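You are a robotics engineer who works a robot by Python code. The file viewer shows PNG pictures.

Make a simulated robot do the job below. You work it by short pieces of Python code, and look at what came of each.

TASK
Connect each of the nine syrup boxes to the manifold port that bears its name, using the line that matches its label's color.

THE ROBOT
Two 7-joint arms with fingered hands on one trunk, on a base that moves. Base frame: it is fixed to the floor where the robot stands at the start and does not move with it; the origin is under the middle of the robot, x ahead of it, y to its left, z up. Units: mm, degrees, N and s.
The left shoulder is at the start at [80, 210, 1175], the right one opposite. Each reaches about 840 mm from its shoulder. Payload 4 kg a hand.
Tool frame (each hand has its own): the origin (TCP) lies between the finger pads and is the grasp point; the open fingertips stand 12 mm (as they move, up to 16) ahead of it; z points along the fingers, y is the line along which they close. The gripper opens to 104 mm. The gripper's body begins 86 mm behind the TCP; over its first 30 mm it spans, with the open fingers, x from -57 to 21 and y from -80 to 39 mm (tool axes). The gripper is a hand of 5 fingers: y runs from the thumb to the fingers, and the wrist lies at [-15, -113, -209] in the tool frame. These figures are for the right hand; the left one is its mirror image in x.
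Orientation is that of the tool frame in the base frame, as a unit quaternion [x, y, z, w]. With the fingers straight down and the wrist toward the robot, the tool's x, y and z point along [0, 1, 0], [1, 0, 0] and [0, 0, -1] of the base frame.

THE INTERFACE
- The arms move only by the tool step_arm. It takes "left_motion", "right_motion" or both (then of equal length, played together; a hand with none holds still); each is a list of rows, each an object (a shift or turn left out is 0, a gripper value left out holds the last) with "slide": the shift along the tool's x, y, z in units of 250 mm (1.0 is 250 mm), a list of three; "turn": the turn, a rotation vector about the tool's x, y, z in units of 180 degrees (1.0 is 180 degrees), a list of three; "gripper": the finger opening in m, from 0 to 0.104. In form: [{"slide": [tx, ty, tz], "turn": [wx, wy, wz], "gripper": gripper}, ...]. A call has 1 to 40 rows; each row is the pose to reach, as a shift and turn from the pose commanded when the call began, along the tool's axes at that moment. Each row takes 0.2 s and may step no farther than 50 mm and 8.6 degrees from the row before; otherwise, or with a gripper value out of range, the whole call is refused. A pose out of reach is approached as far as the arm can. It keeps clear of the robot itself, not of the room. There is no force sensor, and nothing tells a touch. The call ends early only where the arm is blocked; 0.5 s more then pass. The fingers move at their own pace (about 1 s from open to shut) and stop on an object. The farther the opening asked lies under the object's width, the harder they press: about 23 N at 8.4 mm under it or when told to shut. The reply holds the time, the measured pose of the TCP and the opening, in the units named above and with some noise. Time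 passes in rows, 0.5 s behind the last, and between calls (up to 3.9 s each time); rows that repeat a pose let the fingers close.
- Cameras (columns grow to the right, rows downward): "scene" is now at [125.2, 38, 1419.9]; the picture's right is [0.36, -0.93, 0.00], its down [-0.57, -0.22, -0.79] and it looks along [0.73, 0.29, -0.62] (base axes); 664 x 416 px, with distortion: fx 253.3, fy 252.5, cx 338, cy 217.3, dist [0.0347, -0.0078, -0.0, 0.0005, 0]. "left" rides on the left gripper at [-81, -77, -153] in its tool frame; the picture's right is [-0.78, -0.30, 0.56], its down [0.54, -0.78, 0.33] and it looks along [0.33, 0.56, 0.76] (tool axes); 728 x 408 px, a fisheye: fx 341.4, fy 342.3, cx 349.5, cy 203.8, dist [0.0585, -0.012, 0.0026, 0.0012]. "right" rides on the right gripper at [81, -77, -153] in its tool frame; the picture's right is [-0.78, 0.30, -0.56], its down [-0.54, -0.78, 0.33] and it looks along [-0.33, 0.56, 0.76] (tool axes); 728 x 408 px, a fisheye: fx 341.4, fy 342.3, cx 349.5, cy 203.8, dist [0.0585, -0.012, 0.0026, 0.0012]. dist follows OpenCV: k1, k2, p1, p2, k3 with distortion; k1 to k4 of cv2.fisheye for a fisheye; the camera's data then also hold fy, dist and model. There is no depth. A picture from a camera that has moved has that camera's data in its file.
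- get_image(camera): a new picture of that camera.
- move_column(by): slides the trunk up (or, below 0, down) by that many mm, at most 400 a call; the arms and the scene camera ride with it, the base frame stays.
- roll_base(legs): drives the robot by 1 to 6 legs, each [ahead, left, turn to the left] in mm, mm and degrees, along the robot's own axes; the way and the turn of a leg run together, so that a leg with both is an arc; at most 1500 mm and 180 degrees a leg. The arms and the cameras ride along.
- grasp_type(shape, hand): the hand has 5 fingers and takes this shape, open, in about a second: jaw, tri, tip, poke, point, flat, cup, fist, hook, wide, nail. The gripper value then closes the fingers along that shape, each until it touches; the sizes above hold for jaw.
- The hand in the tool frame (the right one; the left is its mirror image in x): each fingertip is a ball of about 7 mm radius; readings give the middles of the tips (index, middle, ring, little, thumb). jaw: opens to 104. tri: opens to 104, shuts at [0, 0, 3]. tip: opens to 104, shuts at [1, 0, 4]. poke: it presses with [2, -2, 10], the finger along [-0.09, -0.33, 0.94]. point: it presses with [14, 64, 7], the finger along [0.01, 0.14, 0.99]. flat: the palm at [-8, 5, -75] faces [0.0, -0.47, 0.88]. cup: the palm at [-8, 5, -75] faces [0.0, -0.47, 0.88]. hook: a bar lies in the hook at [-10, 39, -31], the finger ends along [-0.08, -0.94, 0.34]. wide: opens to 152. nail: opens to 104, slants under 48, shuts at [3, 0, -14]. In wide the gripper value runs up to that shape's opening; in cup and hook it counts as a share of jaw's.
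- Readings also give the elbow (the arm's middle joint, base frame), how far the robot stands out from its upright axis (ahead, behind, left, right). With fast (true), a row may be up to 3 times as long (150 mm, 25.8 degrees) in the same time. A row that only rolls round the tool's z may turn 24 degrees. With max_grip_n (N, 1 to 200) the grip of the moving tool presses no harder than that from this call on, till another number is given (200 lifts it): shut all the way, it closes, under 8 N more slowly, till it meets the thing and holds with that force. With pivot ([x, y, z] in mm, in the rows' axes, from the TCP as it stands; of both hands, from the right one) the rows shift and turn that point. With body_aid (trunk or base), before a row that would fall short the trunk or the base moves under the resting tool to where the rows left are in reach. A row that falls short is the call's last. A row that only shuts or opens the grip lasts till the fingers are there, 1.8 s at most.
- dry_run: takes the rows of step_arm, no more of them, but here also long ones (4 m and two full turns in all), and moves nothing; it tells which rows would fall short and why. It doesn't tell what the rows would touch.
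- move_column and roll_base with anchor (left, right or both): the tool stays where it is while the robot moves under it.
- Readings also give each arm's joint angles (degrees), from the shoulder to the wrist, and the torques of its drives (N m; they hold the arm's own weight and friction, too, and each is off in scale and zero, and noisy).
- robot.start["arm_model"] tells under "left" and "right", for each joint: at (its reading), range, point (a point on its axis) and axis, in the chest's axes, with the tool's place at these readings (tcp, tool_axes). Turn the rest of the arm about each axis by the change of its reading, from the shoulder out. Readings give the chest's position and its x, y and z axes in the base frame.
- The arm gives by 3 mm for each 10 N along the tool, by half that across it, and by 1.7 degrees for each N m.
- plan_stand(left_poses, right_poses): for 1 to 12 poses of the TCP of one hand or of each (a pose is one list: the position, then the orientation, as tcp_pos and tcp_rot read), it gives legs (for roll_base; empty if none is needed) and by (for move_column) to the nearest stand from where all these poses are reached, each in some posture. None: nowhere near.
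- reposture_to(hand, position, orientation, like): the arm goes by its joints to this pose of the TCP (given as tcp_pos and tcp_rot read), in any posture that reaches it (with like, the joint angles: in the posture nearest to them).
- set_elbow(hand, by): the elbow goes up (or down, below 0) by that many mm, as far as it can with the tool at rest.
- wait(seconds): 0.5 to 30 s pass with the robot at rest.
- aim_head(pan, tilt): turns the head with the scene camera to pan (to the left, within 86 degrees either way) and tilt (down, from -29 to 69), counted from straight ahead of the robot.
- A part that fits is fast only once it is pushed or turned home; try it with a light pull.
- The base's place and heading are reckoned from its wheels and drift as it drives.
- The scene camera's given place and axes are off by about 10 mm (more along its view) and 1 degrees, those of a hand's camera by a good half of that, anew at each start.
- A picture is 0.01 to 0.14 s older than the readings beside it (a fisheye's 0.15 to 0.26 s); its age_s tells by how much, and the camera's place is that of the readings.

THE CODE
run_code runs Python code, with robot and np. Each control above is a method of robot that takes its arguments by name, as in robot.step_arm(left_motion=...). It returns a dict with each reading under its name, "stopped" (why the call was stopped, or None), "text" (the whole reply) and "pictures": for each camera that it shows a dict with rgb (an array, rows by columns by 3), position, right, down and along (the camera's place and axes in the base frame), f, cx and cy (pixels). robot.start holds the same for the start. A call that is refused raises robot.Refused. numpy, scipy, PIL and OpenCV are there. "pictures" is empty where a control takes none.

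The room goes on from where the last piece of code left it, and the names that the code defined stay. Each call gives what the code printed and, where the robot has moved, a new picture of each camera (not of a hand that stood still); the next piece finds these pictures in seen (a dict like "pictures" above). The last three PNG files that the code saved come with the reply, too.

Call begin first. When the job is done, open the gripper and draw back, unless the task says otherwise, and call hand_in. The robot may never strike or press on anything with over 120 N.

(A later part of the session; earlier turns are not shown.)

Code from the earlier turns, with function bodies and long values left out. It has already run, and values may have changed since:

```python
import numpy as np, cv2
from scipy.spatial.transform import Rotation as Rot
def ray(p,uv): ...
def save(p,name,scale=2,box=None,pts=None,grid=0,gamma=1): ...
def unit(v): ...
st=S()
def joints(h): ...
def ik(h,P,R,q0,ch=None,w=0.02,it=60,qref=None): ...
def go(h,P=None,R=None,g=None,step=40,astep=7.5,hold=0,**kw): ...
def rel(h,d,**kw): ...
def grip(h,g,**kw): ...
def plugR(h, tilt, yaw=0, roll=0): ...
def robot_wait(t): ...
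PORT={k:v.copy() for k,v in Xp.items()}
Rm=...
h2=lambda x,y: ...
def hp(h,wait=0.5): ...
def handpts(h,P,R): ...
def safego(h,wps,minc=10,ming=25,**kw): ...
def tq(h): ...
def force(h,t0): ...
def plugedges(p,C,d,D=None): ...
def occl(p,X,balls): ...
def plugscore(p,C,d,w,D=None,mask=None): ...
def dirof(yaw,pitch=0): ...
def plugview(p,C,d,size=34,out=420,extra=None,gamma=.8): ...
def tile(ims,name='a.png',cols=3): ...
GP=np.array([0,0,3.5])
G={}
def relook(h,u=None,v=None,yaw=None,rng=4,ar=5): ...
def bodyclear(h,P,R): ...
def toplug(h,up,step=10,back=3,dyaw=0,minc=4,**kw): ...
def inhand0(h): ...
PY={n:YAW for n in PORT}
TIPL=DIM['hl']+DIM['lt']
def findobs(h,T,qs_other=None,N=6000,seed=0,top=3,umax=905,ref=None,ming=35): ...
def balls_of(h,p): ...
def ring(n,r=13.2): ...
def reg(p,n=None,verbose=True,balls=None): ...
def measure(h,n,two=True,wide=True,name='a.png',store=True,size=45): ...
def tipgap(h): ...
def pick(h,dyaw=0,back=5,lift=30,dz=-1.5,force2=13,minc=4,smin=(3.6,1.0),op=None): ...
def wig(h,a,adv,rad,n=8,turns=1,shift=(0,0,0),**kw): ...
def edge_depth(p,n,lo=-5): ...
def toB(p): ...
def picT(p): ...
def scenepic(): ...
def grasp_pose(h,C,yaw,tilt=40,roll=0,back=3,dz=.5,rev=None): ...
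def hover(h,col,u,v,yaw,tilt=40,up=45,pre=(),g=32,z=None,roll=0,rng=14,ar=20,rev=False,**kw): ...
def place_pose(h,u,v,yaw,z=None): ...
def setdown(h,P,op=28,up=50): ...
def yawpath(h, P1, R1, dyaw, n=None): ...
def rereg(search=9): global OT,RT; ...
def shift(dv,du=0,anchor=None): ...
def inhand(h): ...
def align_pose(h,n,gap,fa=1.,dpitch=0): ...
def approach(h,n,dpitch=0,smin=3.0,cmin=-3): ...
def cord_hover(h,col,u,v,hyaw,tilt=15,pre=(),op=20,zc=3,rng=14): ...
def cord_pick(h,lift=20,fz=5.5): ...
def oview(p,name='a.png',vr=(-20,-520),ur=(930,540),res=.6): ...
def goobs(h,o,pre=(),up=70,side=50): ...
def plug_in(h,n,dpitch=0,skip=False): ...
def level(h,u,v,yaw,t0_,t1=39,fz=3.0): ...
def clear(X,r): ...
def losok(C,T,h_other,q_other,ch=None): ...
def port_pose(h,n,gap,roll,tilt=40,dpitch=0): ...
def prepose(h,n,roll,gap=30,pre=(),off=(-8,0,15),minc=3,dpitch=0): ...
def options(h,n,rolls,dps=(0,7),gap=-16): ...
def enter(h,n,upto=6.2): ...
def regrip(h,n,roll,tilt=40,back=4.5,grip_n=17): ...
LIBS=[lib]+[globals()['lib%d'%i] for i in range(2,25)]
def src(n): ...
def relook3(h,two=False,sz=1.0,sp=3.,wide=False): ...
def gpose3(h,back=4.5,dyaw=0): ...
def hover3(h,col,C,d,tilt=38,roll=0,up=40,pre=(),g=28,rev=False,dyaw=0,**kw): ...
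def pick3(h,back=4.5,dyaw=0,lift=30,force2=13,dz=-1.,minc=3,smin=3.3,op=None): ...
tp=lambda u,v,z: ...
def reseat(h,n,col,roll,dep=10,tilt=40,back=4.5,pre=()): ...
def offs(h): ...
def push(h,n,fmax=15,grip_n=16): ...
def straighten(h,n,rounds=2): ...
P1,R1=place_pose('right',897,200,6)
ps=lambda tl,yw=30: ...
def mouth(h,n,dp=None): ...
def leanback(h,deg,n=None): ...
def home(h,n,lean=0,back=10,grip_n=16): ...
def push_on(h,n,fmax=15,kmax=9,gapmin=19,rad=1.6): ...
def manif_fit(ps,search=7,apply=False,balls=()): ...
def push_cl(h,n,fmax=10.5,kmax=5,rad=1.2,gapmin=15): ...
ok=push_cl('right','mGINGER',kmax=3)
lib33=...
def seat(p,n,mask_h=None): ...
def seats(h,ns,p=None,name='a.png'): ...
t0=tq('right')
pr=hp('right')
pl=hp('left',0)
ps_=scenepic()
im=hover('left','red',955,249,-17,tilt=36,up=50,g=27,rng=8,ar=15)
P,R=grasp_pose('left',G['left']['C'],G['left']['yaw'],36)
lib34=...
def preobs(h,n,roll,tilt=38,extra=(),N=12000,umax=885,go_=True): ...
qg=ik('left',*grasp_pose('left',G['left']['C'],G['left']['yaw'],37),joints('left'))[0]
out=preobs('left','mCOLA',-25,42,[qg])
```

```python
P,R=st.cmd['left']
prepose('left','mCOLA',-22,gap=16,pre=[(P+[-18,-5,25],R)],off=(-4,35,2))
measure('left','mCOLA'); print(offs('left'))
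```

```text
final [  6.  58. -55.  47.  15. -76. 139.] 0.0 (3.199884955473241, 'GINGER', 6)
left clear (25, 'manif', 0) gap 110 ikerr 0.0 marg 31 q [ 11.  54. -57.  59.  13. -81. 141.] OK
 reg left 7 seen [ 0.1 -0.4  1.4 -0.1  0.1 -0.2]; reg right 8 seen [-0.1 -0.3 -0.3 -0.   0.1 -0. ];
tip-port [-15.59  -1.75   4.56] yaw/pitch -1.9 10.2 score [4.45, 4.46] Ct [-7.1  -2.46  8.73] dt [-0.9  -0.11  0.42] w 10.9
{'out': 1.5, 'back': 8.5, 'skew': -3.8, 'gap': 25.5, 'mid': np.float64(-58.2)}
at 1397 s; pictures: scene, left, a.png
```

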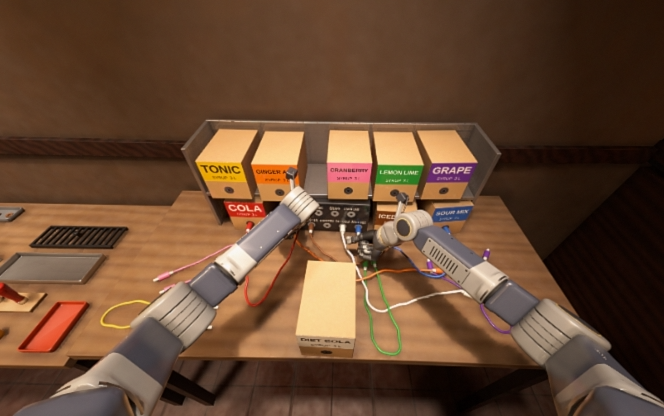

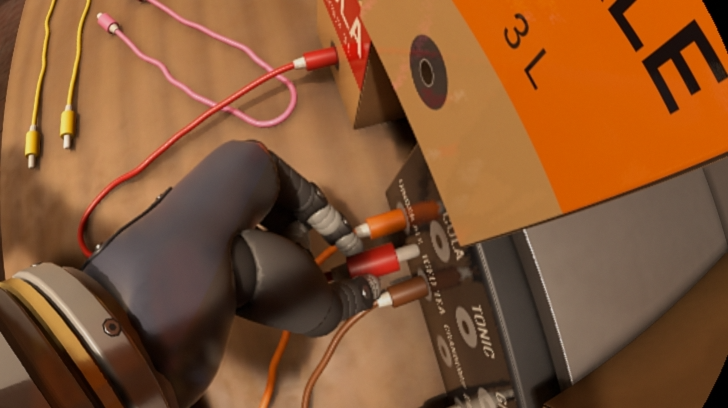

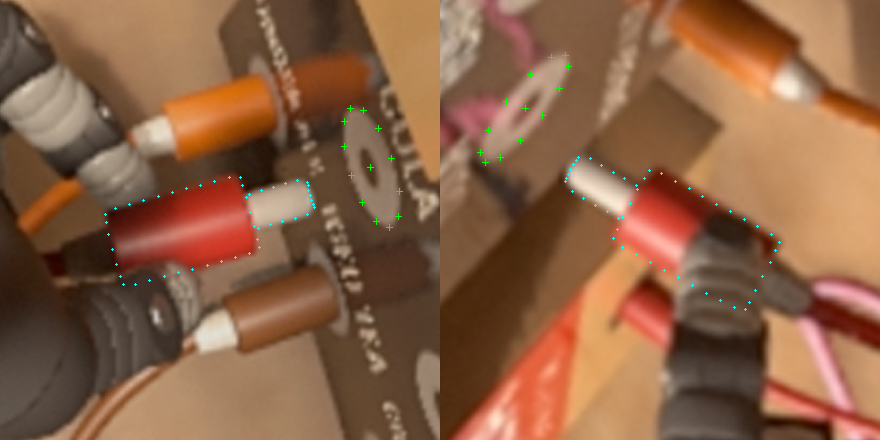

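```python
options('left','mCOLA',(-8,-12,-16),dps=(0,5))
P,R=port_pose('left','mCOLA',13,-12,dpitch=4); off=G['left']['ps'][0]['T'][0]-st.cmd['left'][0]
print(safego('left',[(P-off,R)],step=6,astep=4,minc=3))
measure('left','mCOLA',wide=False); print(offs('left'))
```

```text
-8 0 body 4 ('CRAN', 6) ik 0.2 fingers 5 ('manif', 0) cam [ 969.  103. 1142.]
-8 5 body 9 ('manif', 0) ik 0.0 fingers 7 ('manif', 0) cam [ 952.  105. 1140.]
-12 0 body 6 ('manif', 0) ik 0.1 fingers 5 ('manif', 0) cam [ 970.  117. 1146.]
-12 5 body 9 ('manif', 0) ik 0.0 fingers 7 ('manif', 0) cam [ 953.  119. 1143.]
-16 0 body 1 ('GINGER', 6) ik 0.0 fingers 5 ('manif', 0) cam [ 971.  131. 1149.]
-16 5 body 0 ('GINGER', 6) ik 0.0 fingers 6 ('manif', 0) cam [ 954.  133. 1146.]
left clear (25, 'GINGER', 13) gap 104 ikerr 0.0 marg 27 q [  2.  60. -59.  46.  12. -88. 141.] OK
True
 reg left 4 TARGET NOT SEEN [ 1.2 -0.1  1.6 -0.1  0.  -0.2]; reg right 8 seen [-0.  -0.2 -0.3 -0.   0.1 -0. ];
tip-port [-13.3    2.22   6.55] yaw/pitch 2.6 16.2 score [5.14, 4.57] Ct [-8.34 -1.73  7.95] dt [-0.97 -0.11  0.22] w 9.9
{'out': 1.9, 'back': 8.1, 'skew': -4.1, 'gap': 25.9, 'mid': np.float64(-58.2)}
at 1404 s; pictures: scene, left, a.png
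```

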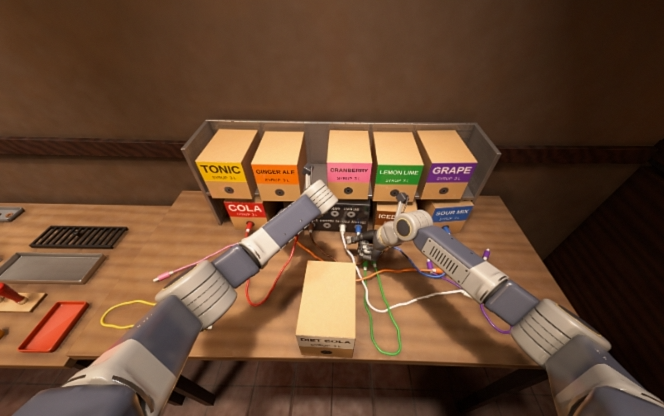

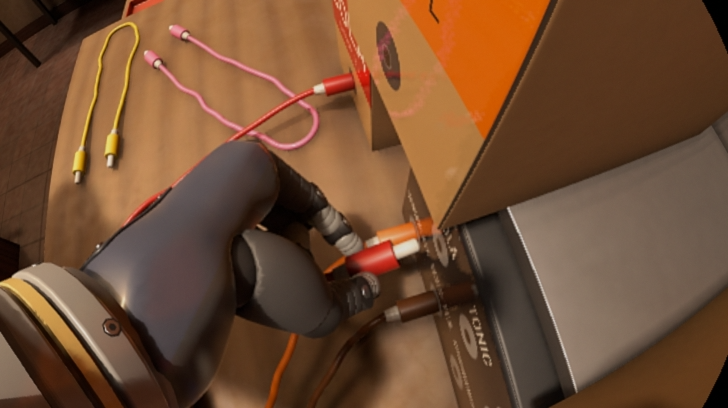

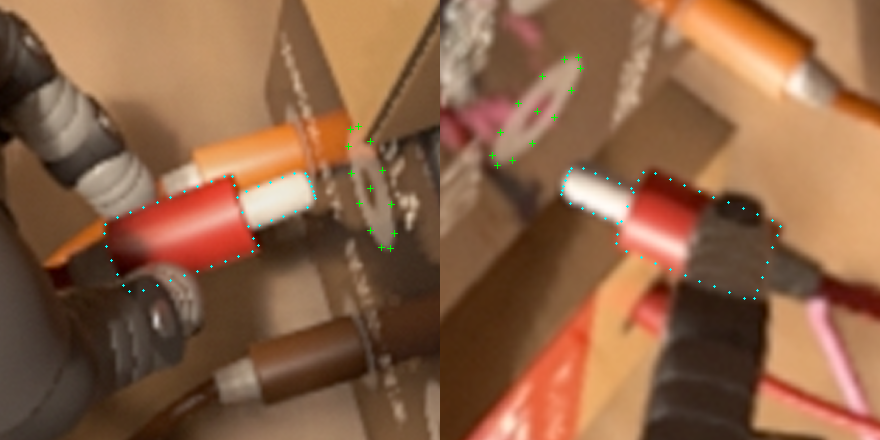

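```python
g=G['left']; grip('left',0,max_grip_n=8.5); leanback('left',12); rel('left',[0,-1.5,-6]); robot_wait(1.5)
measure('left','mCOLA',wide=True); print(offs('left'))
measure('left','mCOLA',wide=False); print(offs('left'))
```

```text
reg left 6 seen [ 1.3 -1.1  0.7 -0.1  0.  -0.2]; reg right 11 seen [-0.2 -0.1 -0.4 -0.   0.1 -0. ];
tip-port [-15.03   1.84   6.33] yaw/pitch 5.7 24.8 score [5.42, 4.64] Ct [-8.   -2.04  8.64] dt [-0.96 -0.08  0.27] w 9.5
{'out': 2.7, 'back': 8.1, 'skew': -4.0, 'gap': 26.5, 'mid': np.float64(-55.1)}
 reg left 6 seen [ 1.3 -1.1  0.7 -0.1 -0.  -0.2]; reg right 10 seen [-0.2 -0.  -0.3 -0.   0.1 -0. ];
tip-port [-14.93   1.85   6.36] yaw/pitch 4.8 26.5 score [5.24, 4.49] Ct [-7.99 -1.5   9.38] dt [-0.97 -0.1   0.24] w 9.3
{'out': 3.3, 'back': 8.1, 'skew': -6.5, 'gap': 25.9, 'mid': np.float64(-55.1)}
at 1414 s; pictures: scene, left, a.png
```

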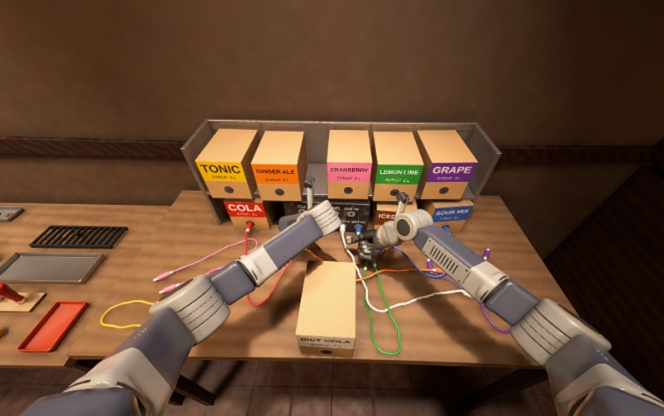

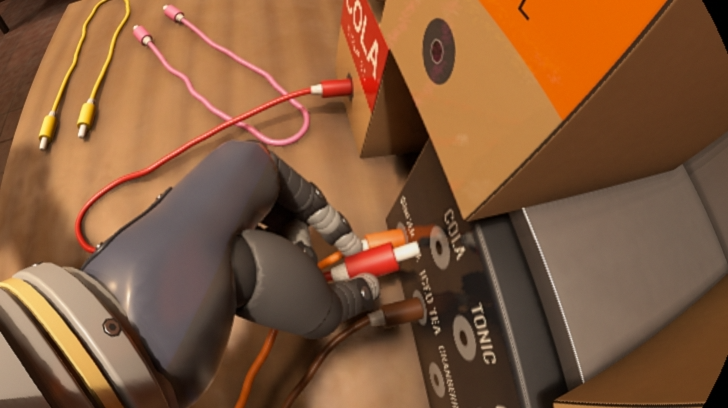

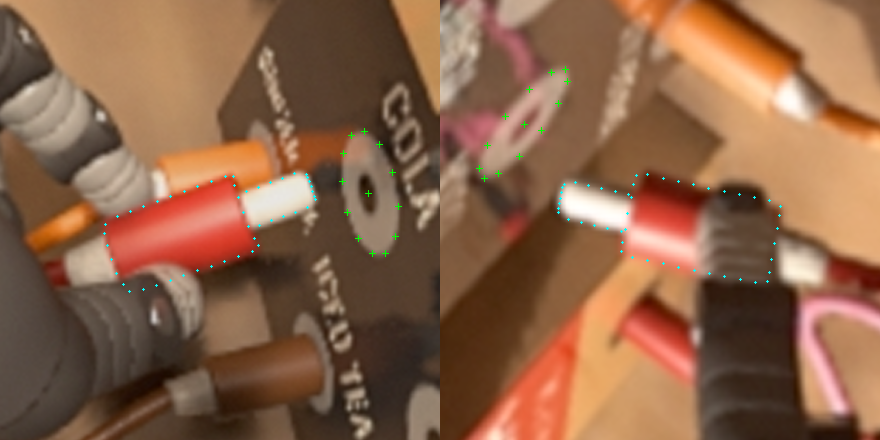

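```python
g=G['left']; n='mCOLA'; a=dirof(PY[n]); ev=np.cross([0,0,1],a)
go('left',*align_pose('left',n,6,1.,17),step=6,astep=4); measure('left',n,wide=False,size=36); print(offs('left'))
if np.hypot(*g['e'][1:])>1.0: go('left',*align_pose('left',n,4,0.),step=6); measure('left',n,wide=False,size=36); print(offs('left'))
e=g['e']
if np.hypot(*e[1:])<1.8 and min(g['s2'])>3 and g['ea'][1]<23:
    rel('left',a*(-e[0]-1.5)-ev*e[1]*.9-np.array([0,0,e[2]*.9])); robot_wait(.5); g['t0']=tq('left')
    wig('left',a,5,.6,n=6,shift=(0,0,.5)); print(force('left',g['t0'])); measure('left',n,wide=False,size=36); print(offs('left'))
```

```text
reg left 6 seen [ 0.6  0.5  1.1 -0.1  0.  -0.2]; reg right 8 seen [-0.1 -0.1 -0.4 -0.   0.1 -0. ];
tip-port [-7.66 -4.31  2.93] yaw/pitch -2.8 19.5 score [4.84, 4.56] Ct [-7.82 -3.99  7.16] dt [-0.97 -0.16  0.21] w 9.4
{'out': 1.4, 'back': 8.5, 'skew': -5.2, 'gap': 27.7, 'mid': np.float64(-55.1)}
 reg left 5 TARGET NOT SEEN [-0.5 -1.1  1.7 -0.5  0.1 -0.1]; reg right 8 seen [ 0.1 -0.3 -0.5 -0.   0.1 -0.1];
tip-port [-2.79  3.05  1.12] yaw/pitch 1.0 21.0 score [4.96, 4.2] Ct [-7.88 -2.74  7.73] dt [-0.98 -0.1   0.17] w 10.4
{'out': 3.2, 'back': 7.7, 'skew': -4.8, 'gap': 27.1, 'mid': np.float64(-55.1)}
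at 1425 s; pictures: scene, left, a.png
```

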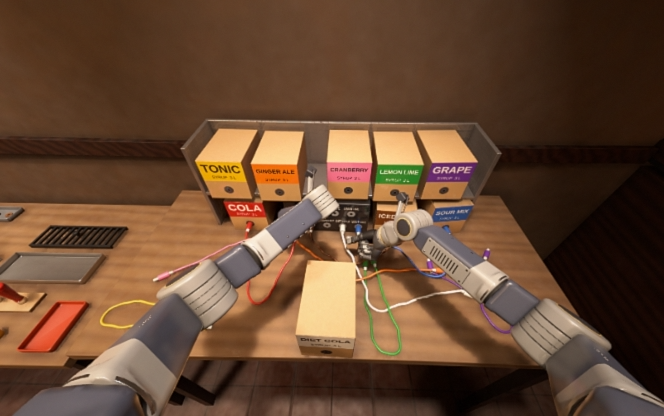

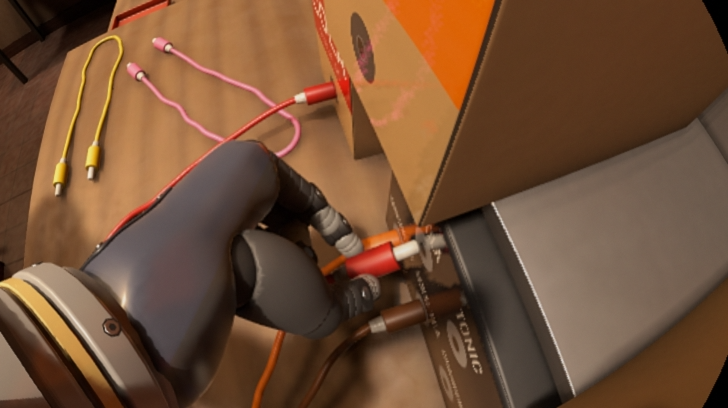

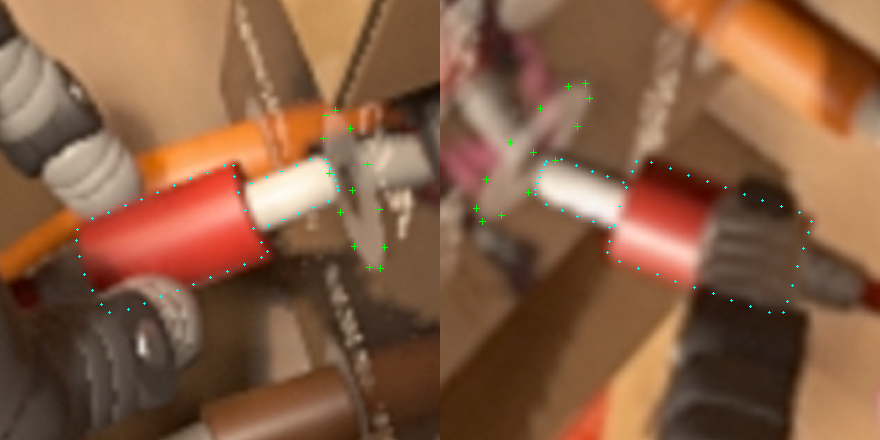

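```python
for it in range(3):
    e=g['e']; rel('left',-ev*e[1]*.75-np.array([0,0,e[2]*.75])+a*(-e[0]-2.5)); measure('left',n,wide=False,size=36)
    if np.hypot(*g['e'][1:])<1.0: break
e=g['e']; print(offs('left'))
if np.hypot(*e[1:])<1.5 and min(g['s2'])>3 and g['ea'][1]<25:
    rel('left',a*(-e[0]-1.5)-ev*e[1]*.7-np.array([0,0,e[2]*.7])); robot_wait(.5); g['t0']=tq('left')
    wig('left',a,5,.6,n=6,shift=(0,0,.5)); print(force('left',g['t0'])); measure('left',n,wide=False,size=36); print(offs('left'))
```

```text
reg left 5 seen [ 0.   0.2  0.8 -0.2  0.1 -0.1]; reg right 9 seen [ 0.1 -0.2 -0.3 -0.   0.1 -0. ];
tip-port [-3.49 -0.94 -0.25] yaw/pitch -1.8 20.9 score [2.98, 2.78] Ct [-7.41 -3.06  7.65] dt [-0.97 -0.14  0.18] w 0.0
{'out': 2.8, 'back': 6.9, 'skew': 0.9, 'gap': 10.9, 'mid': np.float64(-51.9)}
at 1432 s; pictures: scene, left, a.png
```

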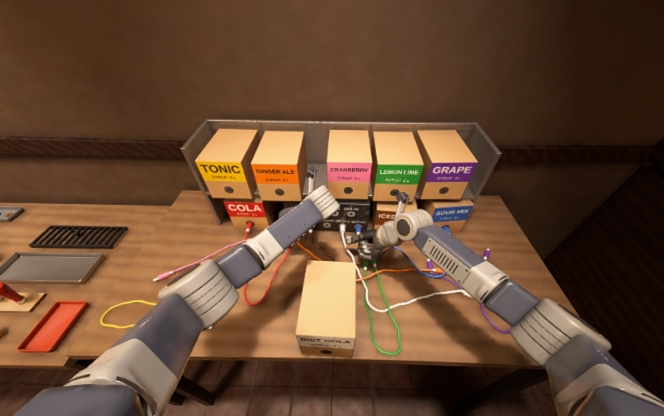

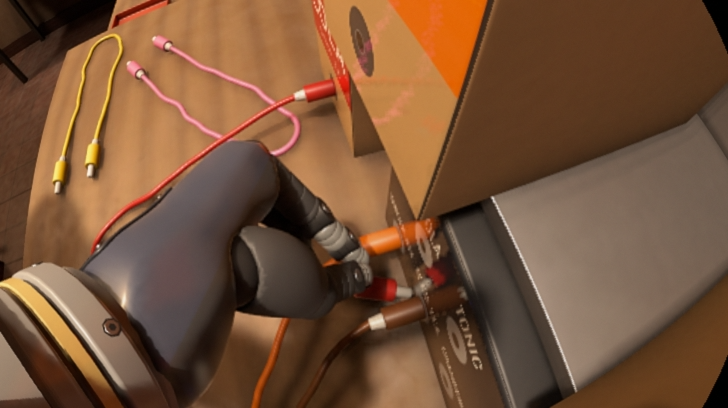

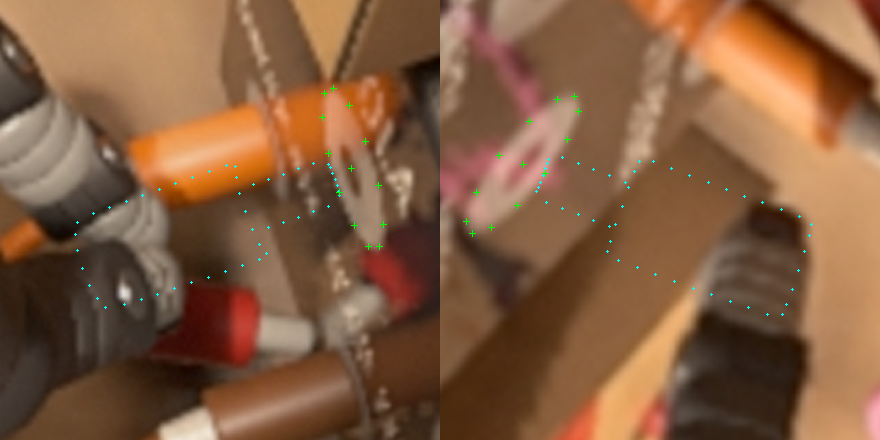

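```python
P,R=st.cmd['left']; R2=plugR('left',40,-15,-15)
print(safego('left',[(P+[-40,10,15],R2),(np.array([870,240,965.]),R2)],g=24,minc=3,step=15))
pl=hp('left'); pr=hp('right',0); save(pl,'a.png',scale=2); save(pr,'b.png',scale=3,box=(100,180,480,408))
```

```text
left clear (24, 'manif', 0) gap 103 ikerr 0.1 marg 31 q [ 36.  43. -70.  87.   4. -80. 130.] OK
True
at 1436 s; pictures: scene, left, a.png, b.png
```

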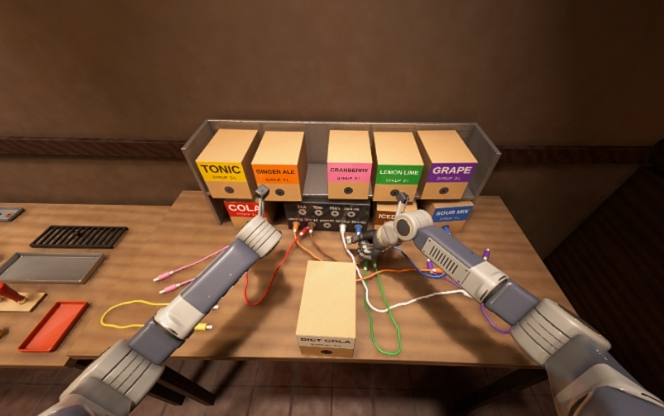

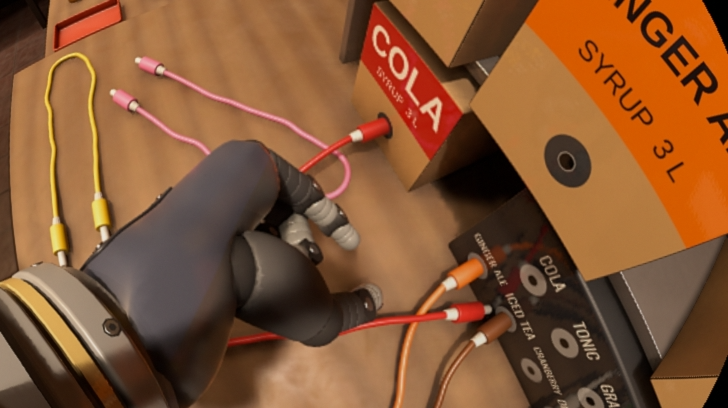

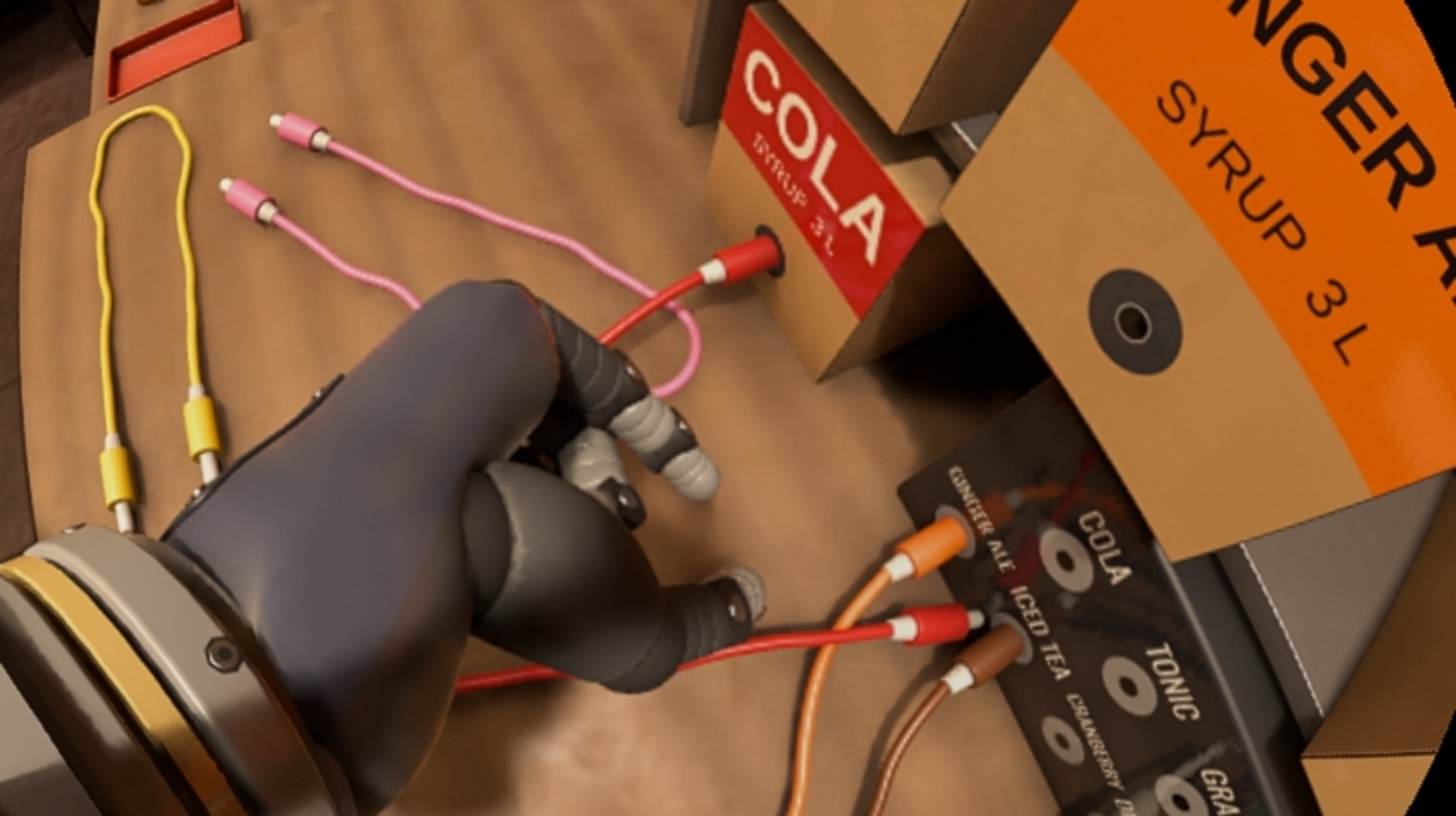

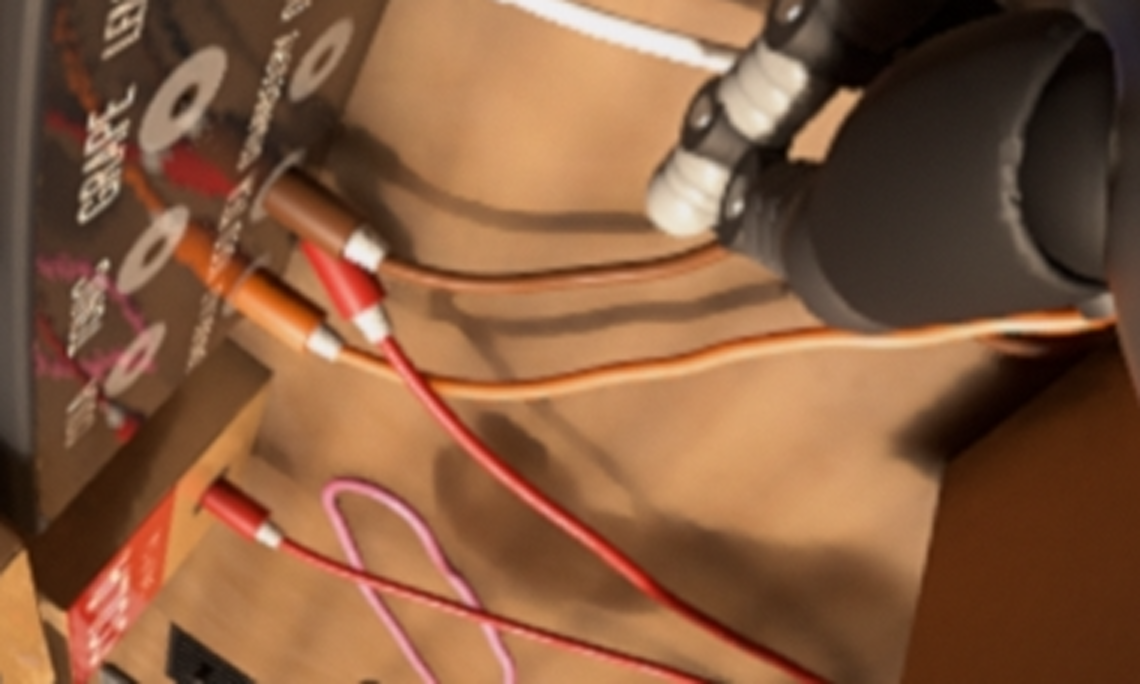

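```python
lib35='''
def cable3(p1,px1,p2,px2,n=12):
    def dens(px,m):
        px=np.array(px,float); s=np.r_[0,np.cumsum(np.linalg.norm(np.diff(px,axis=0),axis=1))]; t=np.linspace(0,s[-1],m); return np.c_[np.interp(t,s,px[:,0]),np.interp(t,s,px[:,1])]
    A=dens(px1,n); B=dens(px2,400); r2=np.array([ray(p2,b) for b in B]); r2/=np.linalg.norm(r2,axis=1)[:,None]; out=[]; w=p2['position']-p1['position']
    for uv in A:
        r1=unit(ray(p1,uv)); nn=np.cross(r1,r2); dist=abs(nn@w)/np.linalg.norm(nn,axis=1); j=dist.argmin()
        t=np.linalg.lstsq(np.c_[r1,-r2[j]],w,rcond=None)[0]; out.append(np.r_[p1['position']+r1*t[0],dist[j]])
    return np.array(out)
'''
exec(lib35); LIBS.append(lib35)
L_=[h2(x,y) for x,y in [(890,629),(830,636),(760,643),(700,658),(560,673),(460,686)]]
R_=[((x+.5)/3-.5+100,(y+.5)/3-.5+180) for x,y in [(385,338),(425,390),(480,455),(560,518),(660,595),(820,682)]]
X=cable3(pl,L_,pr,R_,12); print(X.round(1))
```

```text
[[931.8 172.1 883.2   1. ]
 [915.8 180.2 884.1   0.1]
 [900.4 188.  885.2   0. ]
 [885.7 195.4 886.1   0.2]
 [871.2 200.8 884.6   0.2]
 [856.6 205.7 884.1   0.1]
 [842.8 212.  882.3   0. ]
 [828.9 218.1 880.9   0.2]
 [814.9 224.2 879.5   0.2]
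 [800.6 230.  877.5   0.2]
 [785.8 235.6 874.4   0.2]
 [770.4 241.3 871.4   0.1]]
at 1436 s; pictures: none, as the robot has not moved
```

```python
Rc=plugR('left',18,-22,0); Cc=np.array([886,195.3,885.]); Pc=Cc-Rc@GP; print(bodyclear('left',Pc,Rc))
print(safego('left',[(Pc+[0,0,35],Rc)],g=18,step=15,minc=5)); p=hp('left'); off=p['T'][0]-st.cmd['left'][0]; print(off)
go('left',Pc-off+[0,0,-1],Rc,step=6); grip('left',0,max_grip_n=7); print(tipgap('left'),np.array(st.r['left_fingertips'])[[0,4]])
if tipgap('left')>14:
    rel('left',[-30,12,22],step=6); print(tipgap('left'))
pl=hp('left'); pr=hp('right',0); save(pr,'b.png',scale=3,box=(100,180,480,408))
```

```text
((15.313754036313597, 'diet', 4), np.float64(0.023852774971342687))
left clear (42, 'diet', 10) gap 114 ikerr 0.0 marg 27 q [ 15.  55. -72.  63.  10. -88. 119.] OK
True
[-0.19  0.31  0.52]
16.729315586717828 [[-1.7  7.4  4.1]
 [-1.  -9.3  4.8]]
14.908386901338453
at 1444 s; pictures: scene, left, b.png
```

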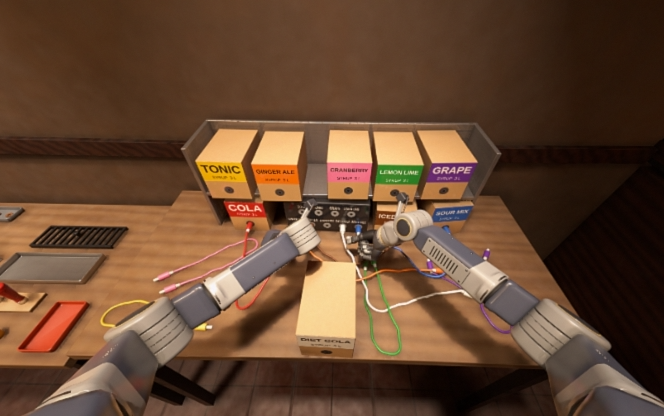

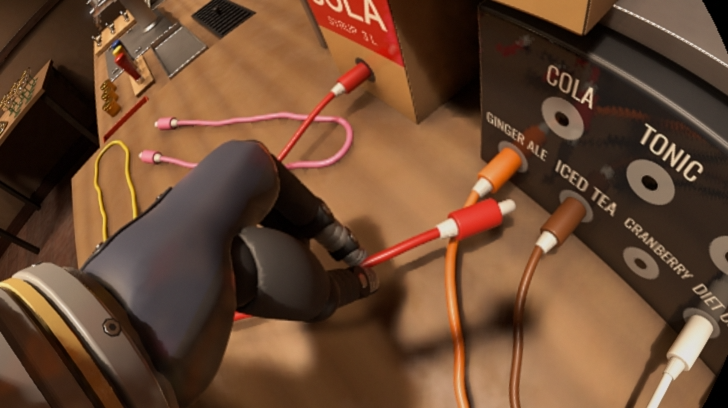

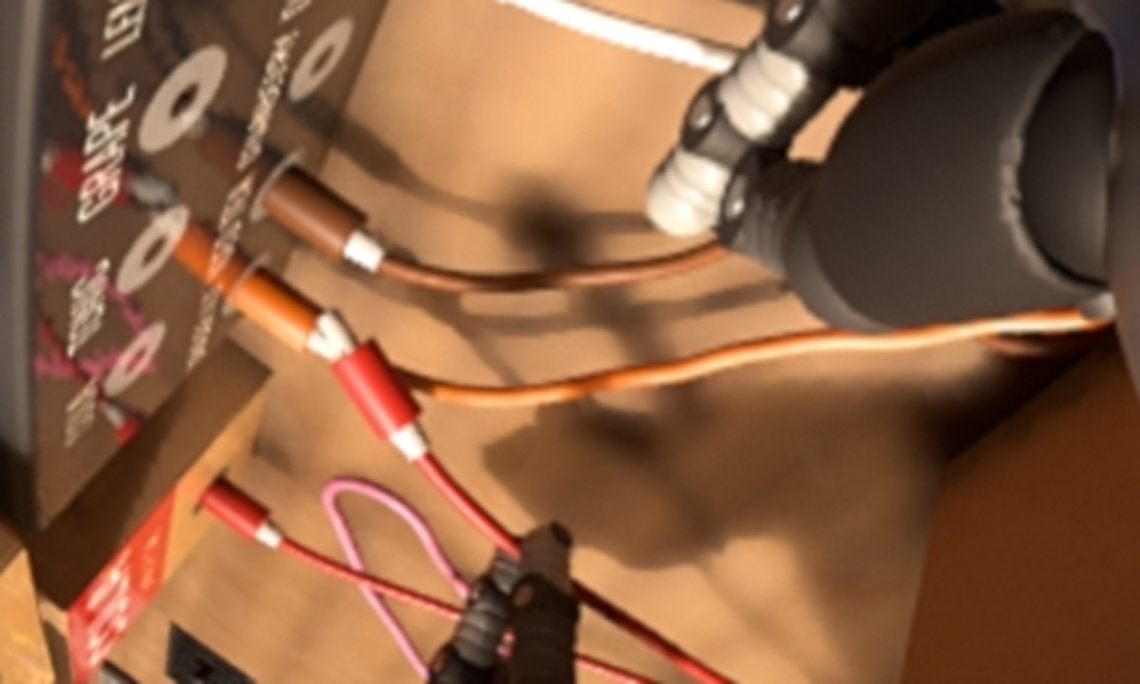

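```python
P,R=st.cmd['left']
print(safego('left',[(P+[0,72,5],R),(np.array([868,284,872.]),R)],step=10,minc=3)); print(tipgap('left'))
rel('left',[0,0,-6],step=3); grip('left',30,max_grip_n=12); grip('left',30); rel('left',[0,0,50],step=12)
pl=hp('left'); oview(pl,'b.png',vr=(400,150),ur=(1000,800),res=.3)
for ro in (-25,-40,-55,-70):
    for tl in (35,45):
        R=plugR('left',tl,PY['mCOLA'],ro); a=dirof(PY['mCOLA']); P=PORT['mCOLA']-a*(-16+TIPL+5)-R@GP; q,e=ik('left',P,R,joints('left')); X,r=handpts('left',P,R)
        low=np.array([PORT[k]-dirof(PY[k])*t for k in ('mGINGER','mICED') for t in (10,20,30,40,60,80)])
        print(ro,tl,q.round(),round(e,1),bodyclear('left',P,R)[0],'lower row',round((np.linalg.norm(X[:,None]-low[None],axis=2)-r[:,None]).min()-8),X[13].round())
```

```text
left clear (8, 'table', 0) gap 145 ikerr 0.0 marg 26 q [ 31.  48. -77.  67.   6. -78. 115.] OK
True
14.908386901338453
-25 35 [  8.  58. -55.  49.  16. -74. 139.] 0.0 (3.988206642713262, 'GINGER', 6) lower row 32 [ 936.  166. 1149.]
-25 45 [ 10.  53. -58.  55.   7. -70. 151.] 0.2 (16.685130441521114, 'manif', 0) lower row 32 [ 904.  165. 1142.]
-40 35 [ 13.  55. -50.  51.  27. -68. 134.] 0.0 (-1.6490041215194253, 'GINGER', 6) lower row 26 [ 941.  219. 1142.]
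-40 45 [ 14.  50. -52.  58.  17. -64. 147.] 0.1 (16.309718421109373, 'manif', 0) lower row 26 [ 909.  216. 1136.]
-55 35 [ 16.  53. -44.  50.  40. -64. 126.] 0.1 (-5.618604048103293, 'GINGER', 6) lower row 23 [ 945.  268. 1121.]
-55 45 [ 18.  47. -46.  58.  29. -59. 140.] 0.0 (15.675587571437749, 'manif', 0) lower row 21 [ 913.  264. 1117.]
-70 35 [ 18.  51. -38.  45.  55. -61. 116.] 0.0 (3.8339512743768864, 'TONIC', 6) lower row 12 [ 948.  310. 1088.]
-70 45 [ 20.  45. -40.  54.  45. -55. 131.] 0.0 (14.32211580460033, 'manif', 0) lower row 10 [ 916.  305. 1086.]
at 1451 s; pictures: scene, left, b.png
```

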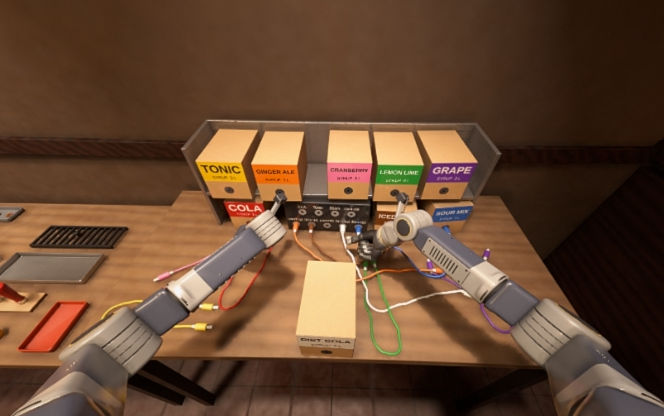

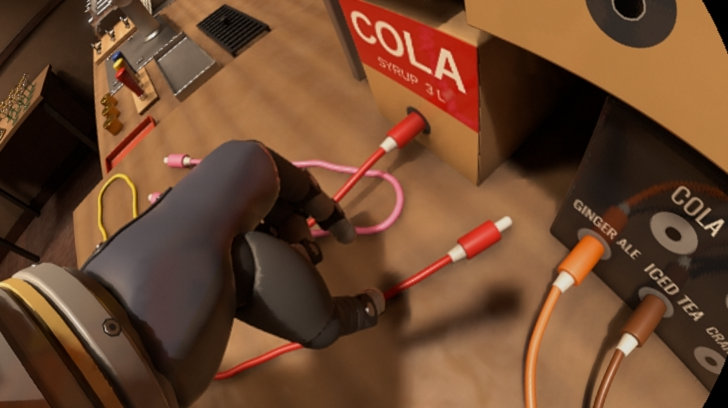

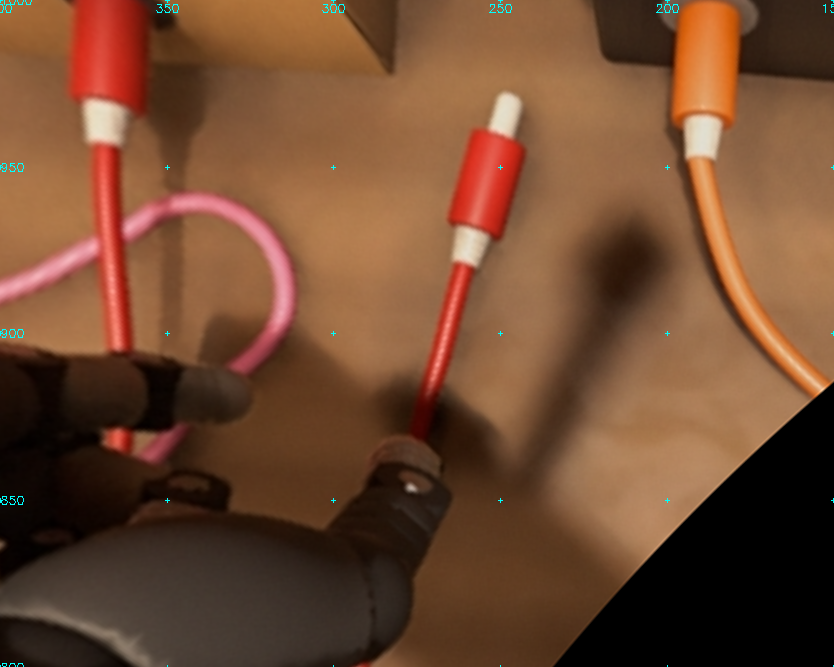

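```python
lib36='''
def pickq(h,dyaw=0,back=5.5,force2=12.5,minc=2,smin=(3.4,.4),op=27,fz=2.2):
    g=G[h]
    def good():
        if g['s'][0]<smin[0] or g['s'][1]<smin[1]: raise RuntimeError('poor fit %s'%(g['s'],))
    good(); toplug(h,14,dyaw=dyaw,back=back,minc=minc,g=op); relook(h); good(); toplug(h,4,step=5,dyaw=dyaw,back=back,minc=minc); t0=tq(h)
    toplug(h,-1,step=2.5,dyaw=dyaw,back=back,minc=minc); F=force(h,t0)
    for k in range(4):
        if F[2]<-fz: break
        rel(h,[0,0,-1]); F=force(h,t0)
    if F[2]<-fz-2.2: rel(h,[0,0,1.]); F=force(h,t0)
    g['i2']=relook(h,rng=2); Ct,dt=inhand0(h); up=g['T'][1].T@[0,0,1.]; print('F',F,'tips above axis',round((GP-Ct)@up,1),'back',round((Ct-GP)@dt,1),'Ct',Ct)
    grip(h,0,max_grip_n=7); a_=tipgap(h); rel(h,[0,0,6],step=3); grip(h,0,max_grip_n=force2)
    f=np.array(st.r[h+'_fingertips']); g['Ct'][1]=(f[0,1]+f[4,1])/2; print('gaps',round(a_,1),offs(h)); return tipgap(h)>21
'''
exec(lib36); LIBS.append(lib36)
im=hover('left','red',945,254,-13,tilt=38,up=40,g=27,rng=6,ar=10)
ok=pickq('left',back=6); P,R=st.cmd['left']; g=G['left']
P1,R1=port_pose('left','mCOLA',11,-46); Rm=Rot.from_rotvec(Rot.from_matrix(R1@R.T).as_rotvec()*.45).as_matrix()@R
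if ok and safego('left',[(P+[-8,0,22],R),(np.array([P1[0]-5,222,925]),Rm),(P1+[-2,12,0],R1),(P1,R1)],minc=0,step=18,astep=7):
    measure('left','mCOLA'); print(offs('left'))
```

```text
left clear (19, 'diet', 12) gap 126 ikerr 0.0 marg 32 q [ 20.  49. -74.  59.  -5. -73. 140.] OK
plug [943.86 253.55 860.5 ] -15.5 score [4.77 1.39] tool-cmd [-0.72 -3.1  -2.96] [ 0.48 -2.   -3.46]
Traceback (most recent call last):
  File "code201", line 18, in <module>
    ok=pickq('left',back=6); P,R=st.cmd['left']; g=G['left']
RuntimeError: clearance (-0.7272122870596291, 'diet', 5) ik 0.05213908050969219
at 1453 s; pictures: scene, left
```

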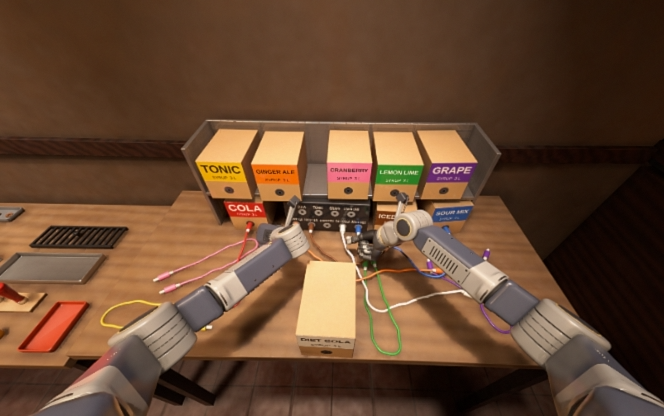

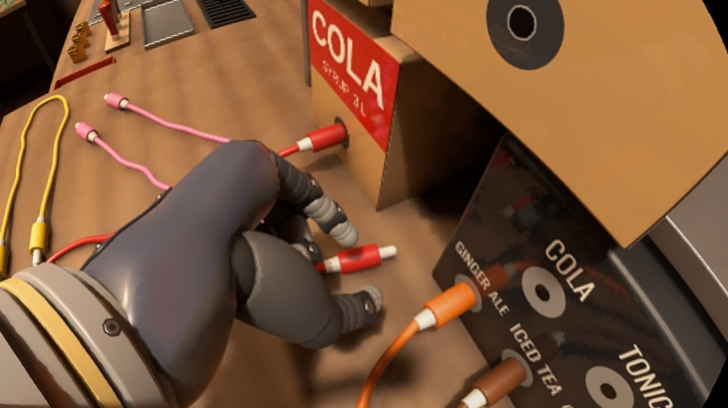

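```python
G['left']['tilt']=36; G['left']['roll']=-1
ok=pickq('left',back=6,dyaw=-2); P,R=st.cmd['left']; g=G['left']
P1,R1=port_pose('left','mCOLA',11,-46); Rm=Rot.from_rotvec(Rot.from_matrix(R1@R.T).as_rotvec()*.45).as_matrix()@R
if ok and safego('left',[(P+[-6,0,22],R),(np.array([P1[0]-5,222,925]),Rm),(P1+[-2,12,0],R1),(P1,R1)],minc=0,step=18,astep=7):
    measure('left','mCOLA'); print(offs('left'))
```

```text
plug [942.56 253.43 860.5 ] -15.5 score [4.64 1.29] tool-cmd [-1.23 -1.97 -0.62] [-0.64 -1.74 -2.49]
plug [942.7  253.66 860.5 ] -15.3 score [4.82 1.42] tool-cmd [-1.46 -1.03  0.45] [-1.01  0.44  0.55]
F [ 1.46 -0.44 -2.28] tips above axis -0.4 back 6.5 Ct [-5.53 -0.57  7.03]
gaps 25.7 {'out': 0.2, 'back': 6.4, 'skew': 6.8, 'gap': 26.8, 'mid': np.float64(-56.2)}
left clear (18, 'manif', 0) gap 124 ikerr 0.2 marg 38 q [ 22.  49. -54.  63.  31. -66. 134.] OK
 reg left 5 seen [-0.1  0.3  1.2 -0.   0.2 -0.1]; reg right 9 seen [-0.   0.  -0.4 -0.   0.1 -0. ];
tip-port [-9.06 -2.25  0.35] yaw/pitch -2.5 6.3 score [4.85, 4.29] Ct [-5.01 -1.39  8.62] dt [-0.83 -0.07  0.56] w 14.5
{'out': 2.0, 'back': 6.9, 'skew': 0.5, 'gap': 26.8, 'mid': np.float64(-57.8)}
at 1463 s; pictures: scene, left, a.png
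```

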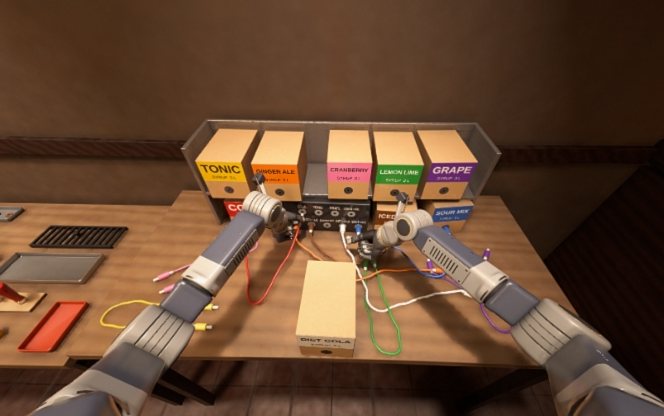

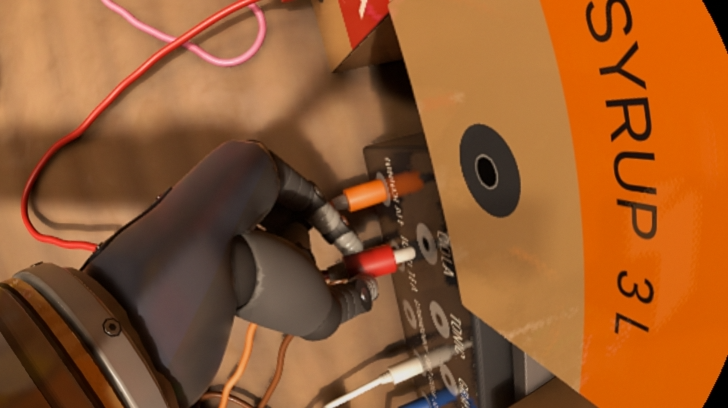

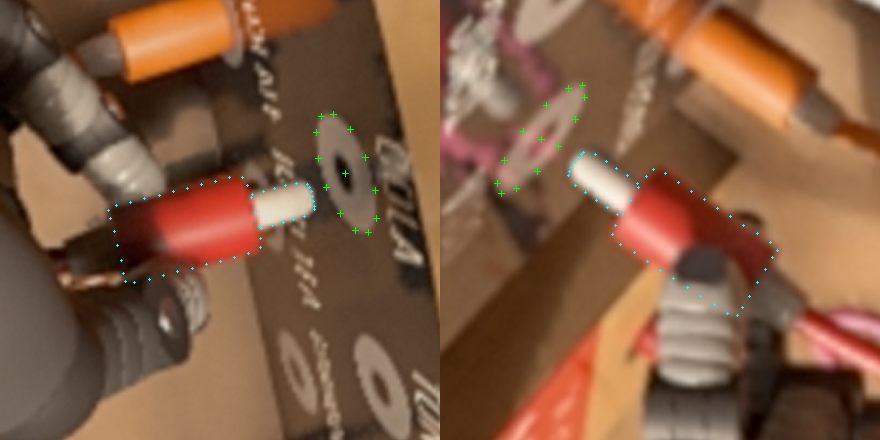

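```python
print(mouth('left','mCOLA'),offs('left'))
```

```text
left clear (5, 'manif', 0) gap 126 ikerr 0.3 marg 38 q [ 20.  51. -52.  58.  31. -65. 133.] OK
 reg left 6 seen [ 0.8  0.9  2.2  0.   0.1 -0. ]; reg right 9 seen [ 0.2 -0.1 -0.6 -0.   0.1 -0. ];
tip-port [-6.55 -1.45  1.14] yaw/pitch -4.0 7.0 score [4.85, 4.43] Ct [-5.21 -2.32  7.54] dt [-0.82 -0.09  0.56] w 14.5
 reg left 5 seen [-0.3  0.3  0.3  0.1  0.1 -0.1]; reg right 9 seen [ 0.  -0.  -0.5 -0.   0.1 -0. ];
tip-port [-3.02 -1.49  2.02] yaw/pitch -4.4 8.8 score [4.81, 4.4] Ct [-5.25 -2.34  8.09] dt [-0.83 -0.12  0.55] w 14.5
not aligned
False {'out': 1.6, 'back': 6.9, 'skew': -2.7, 'gap': 26.8, 'mid': np.float64(-57.8)}
at 1466 s; pictures: scene, left, a.png
```

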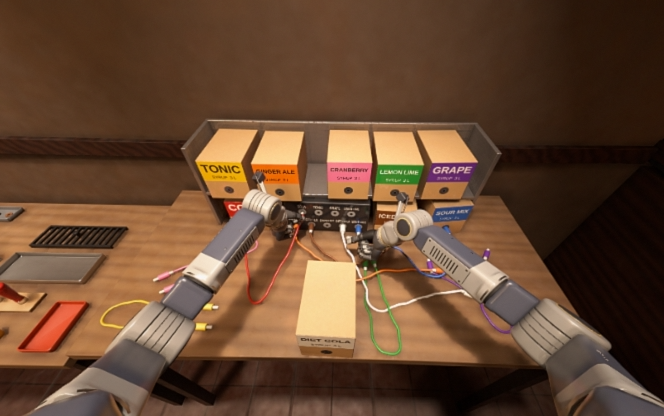

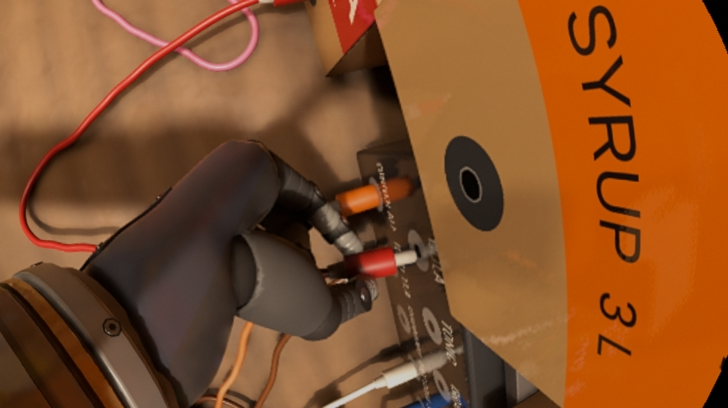

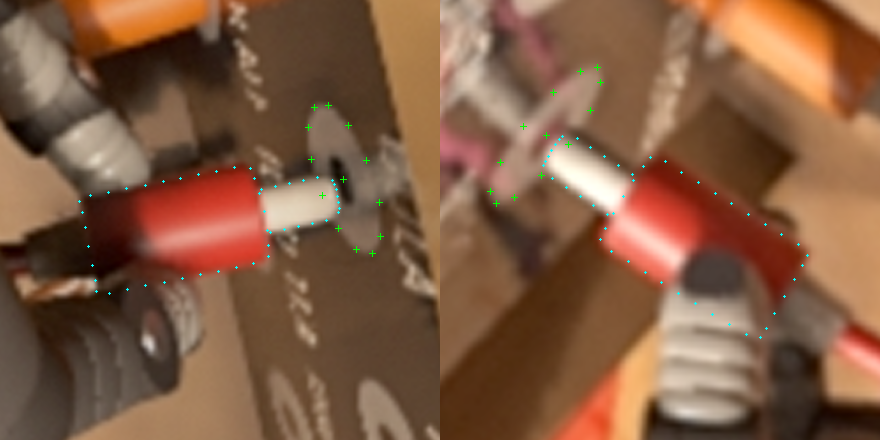

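```python
lib37='''
def enter_now(h,n,k=1.2):
    g=G[h]; a=dirof(PY[n]); ev=np.cross([0,0,1],a); e=g['e']; d=g['dw']; lat=d-a*(d@a)
    rel(h,a*(-e[0]-2)-ev*e[1]*k-np.array([0,0,e[2]*k])-lat*2); g['t0']=tq(h)
    wig(h,a,5.5,.8,n=6); F=force(h,g['t0']); print('enter',F)
    if F@a<3: wig(h,a,2,.9,n=6); print('enter2',force(h,g['t0']))
    return straighten(h,n,2)
'''
exec(lib37); LIBS.append(lib37)
print(enter_now('left','mCOLA',1.25),offs('left'))
```

```text
enter [ 0.89  0.01 -0.06]
enter2 [ 3.67 -0.57  1.09]
 reg left 6 seen [ 0.4  0.2  2.9 -0.   0.  -0. ]; reg right 9 seen [-0.1 -0.1 -0.4 -0.   0.1 -0. ];
tip-port [ 2.25 -2.45 -4.01] yaw/pitch -9.0 5.7 score [4.58, 3.67] Ct [-4.28 -2.25  7.46] dt [-0.77 -0.14  0.62] w 13.2
tip off the hole
False {'out': 0.6, 'back': 5.9, 'skew': 0.2, 'gap': 25.8, 'mid': np.float64(-59.4)}
at 1475 s; pictures: scene, left, a.png
```

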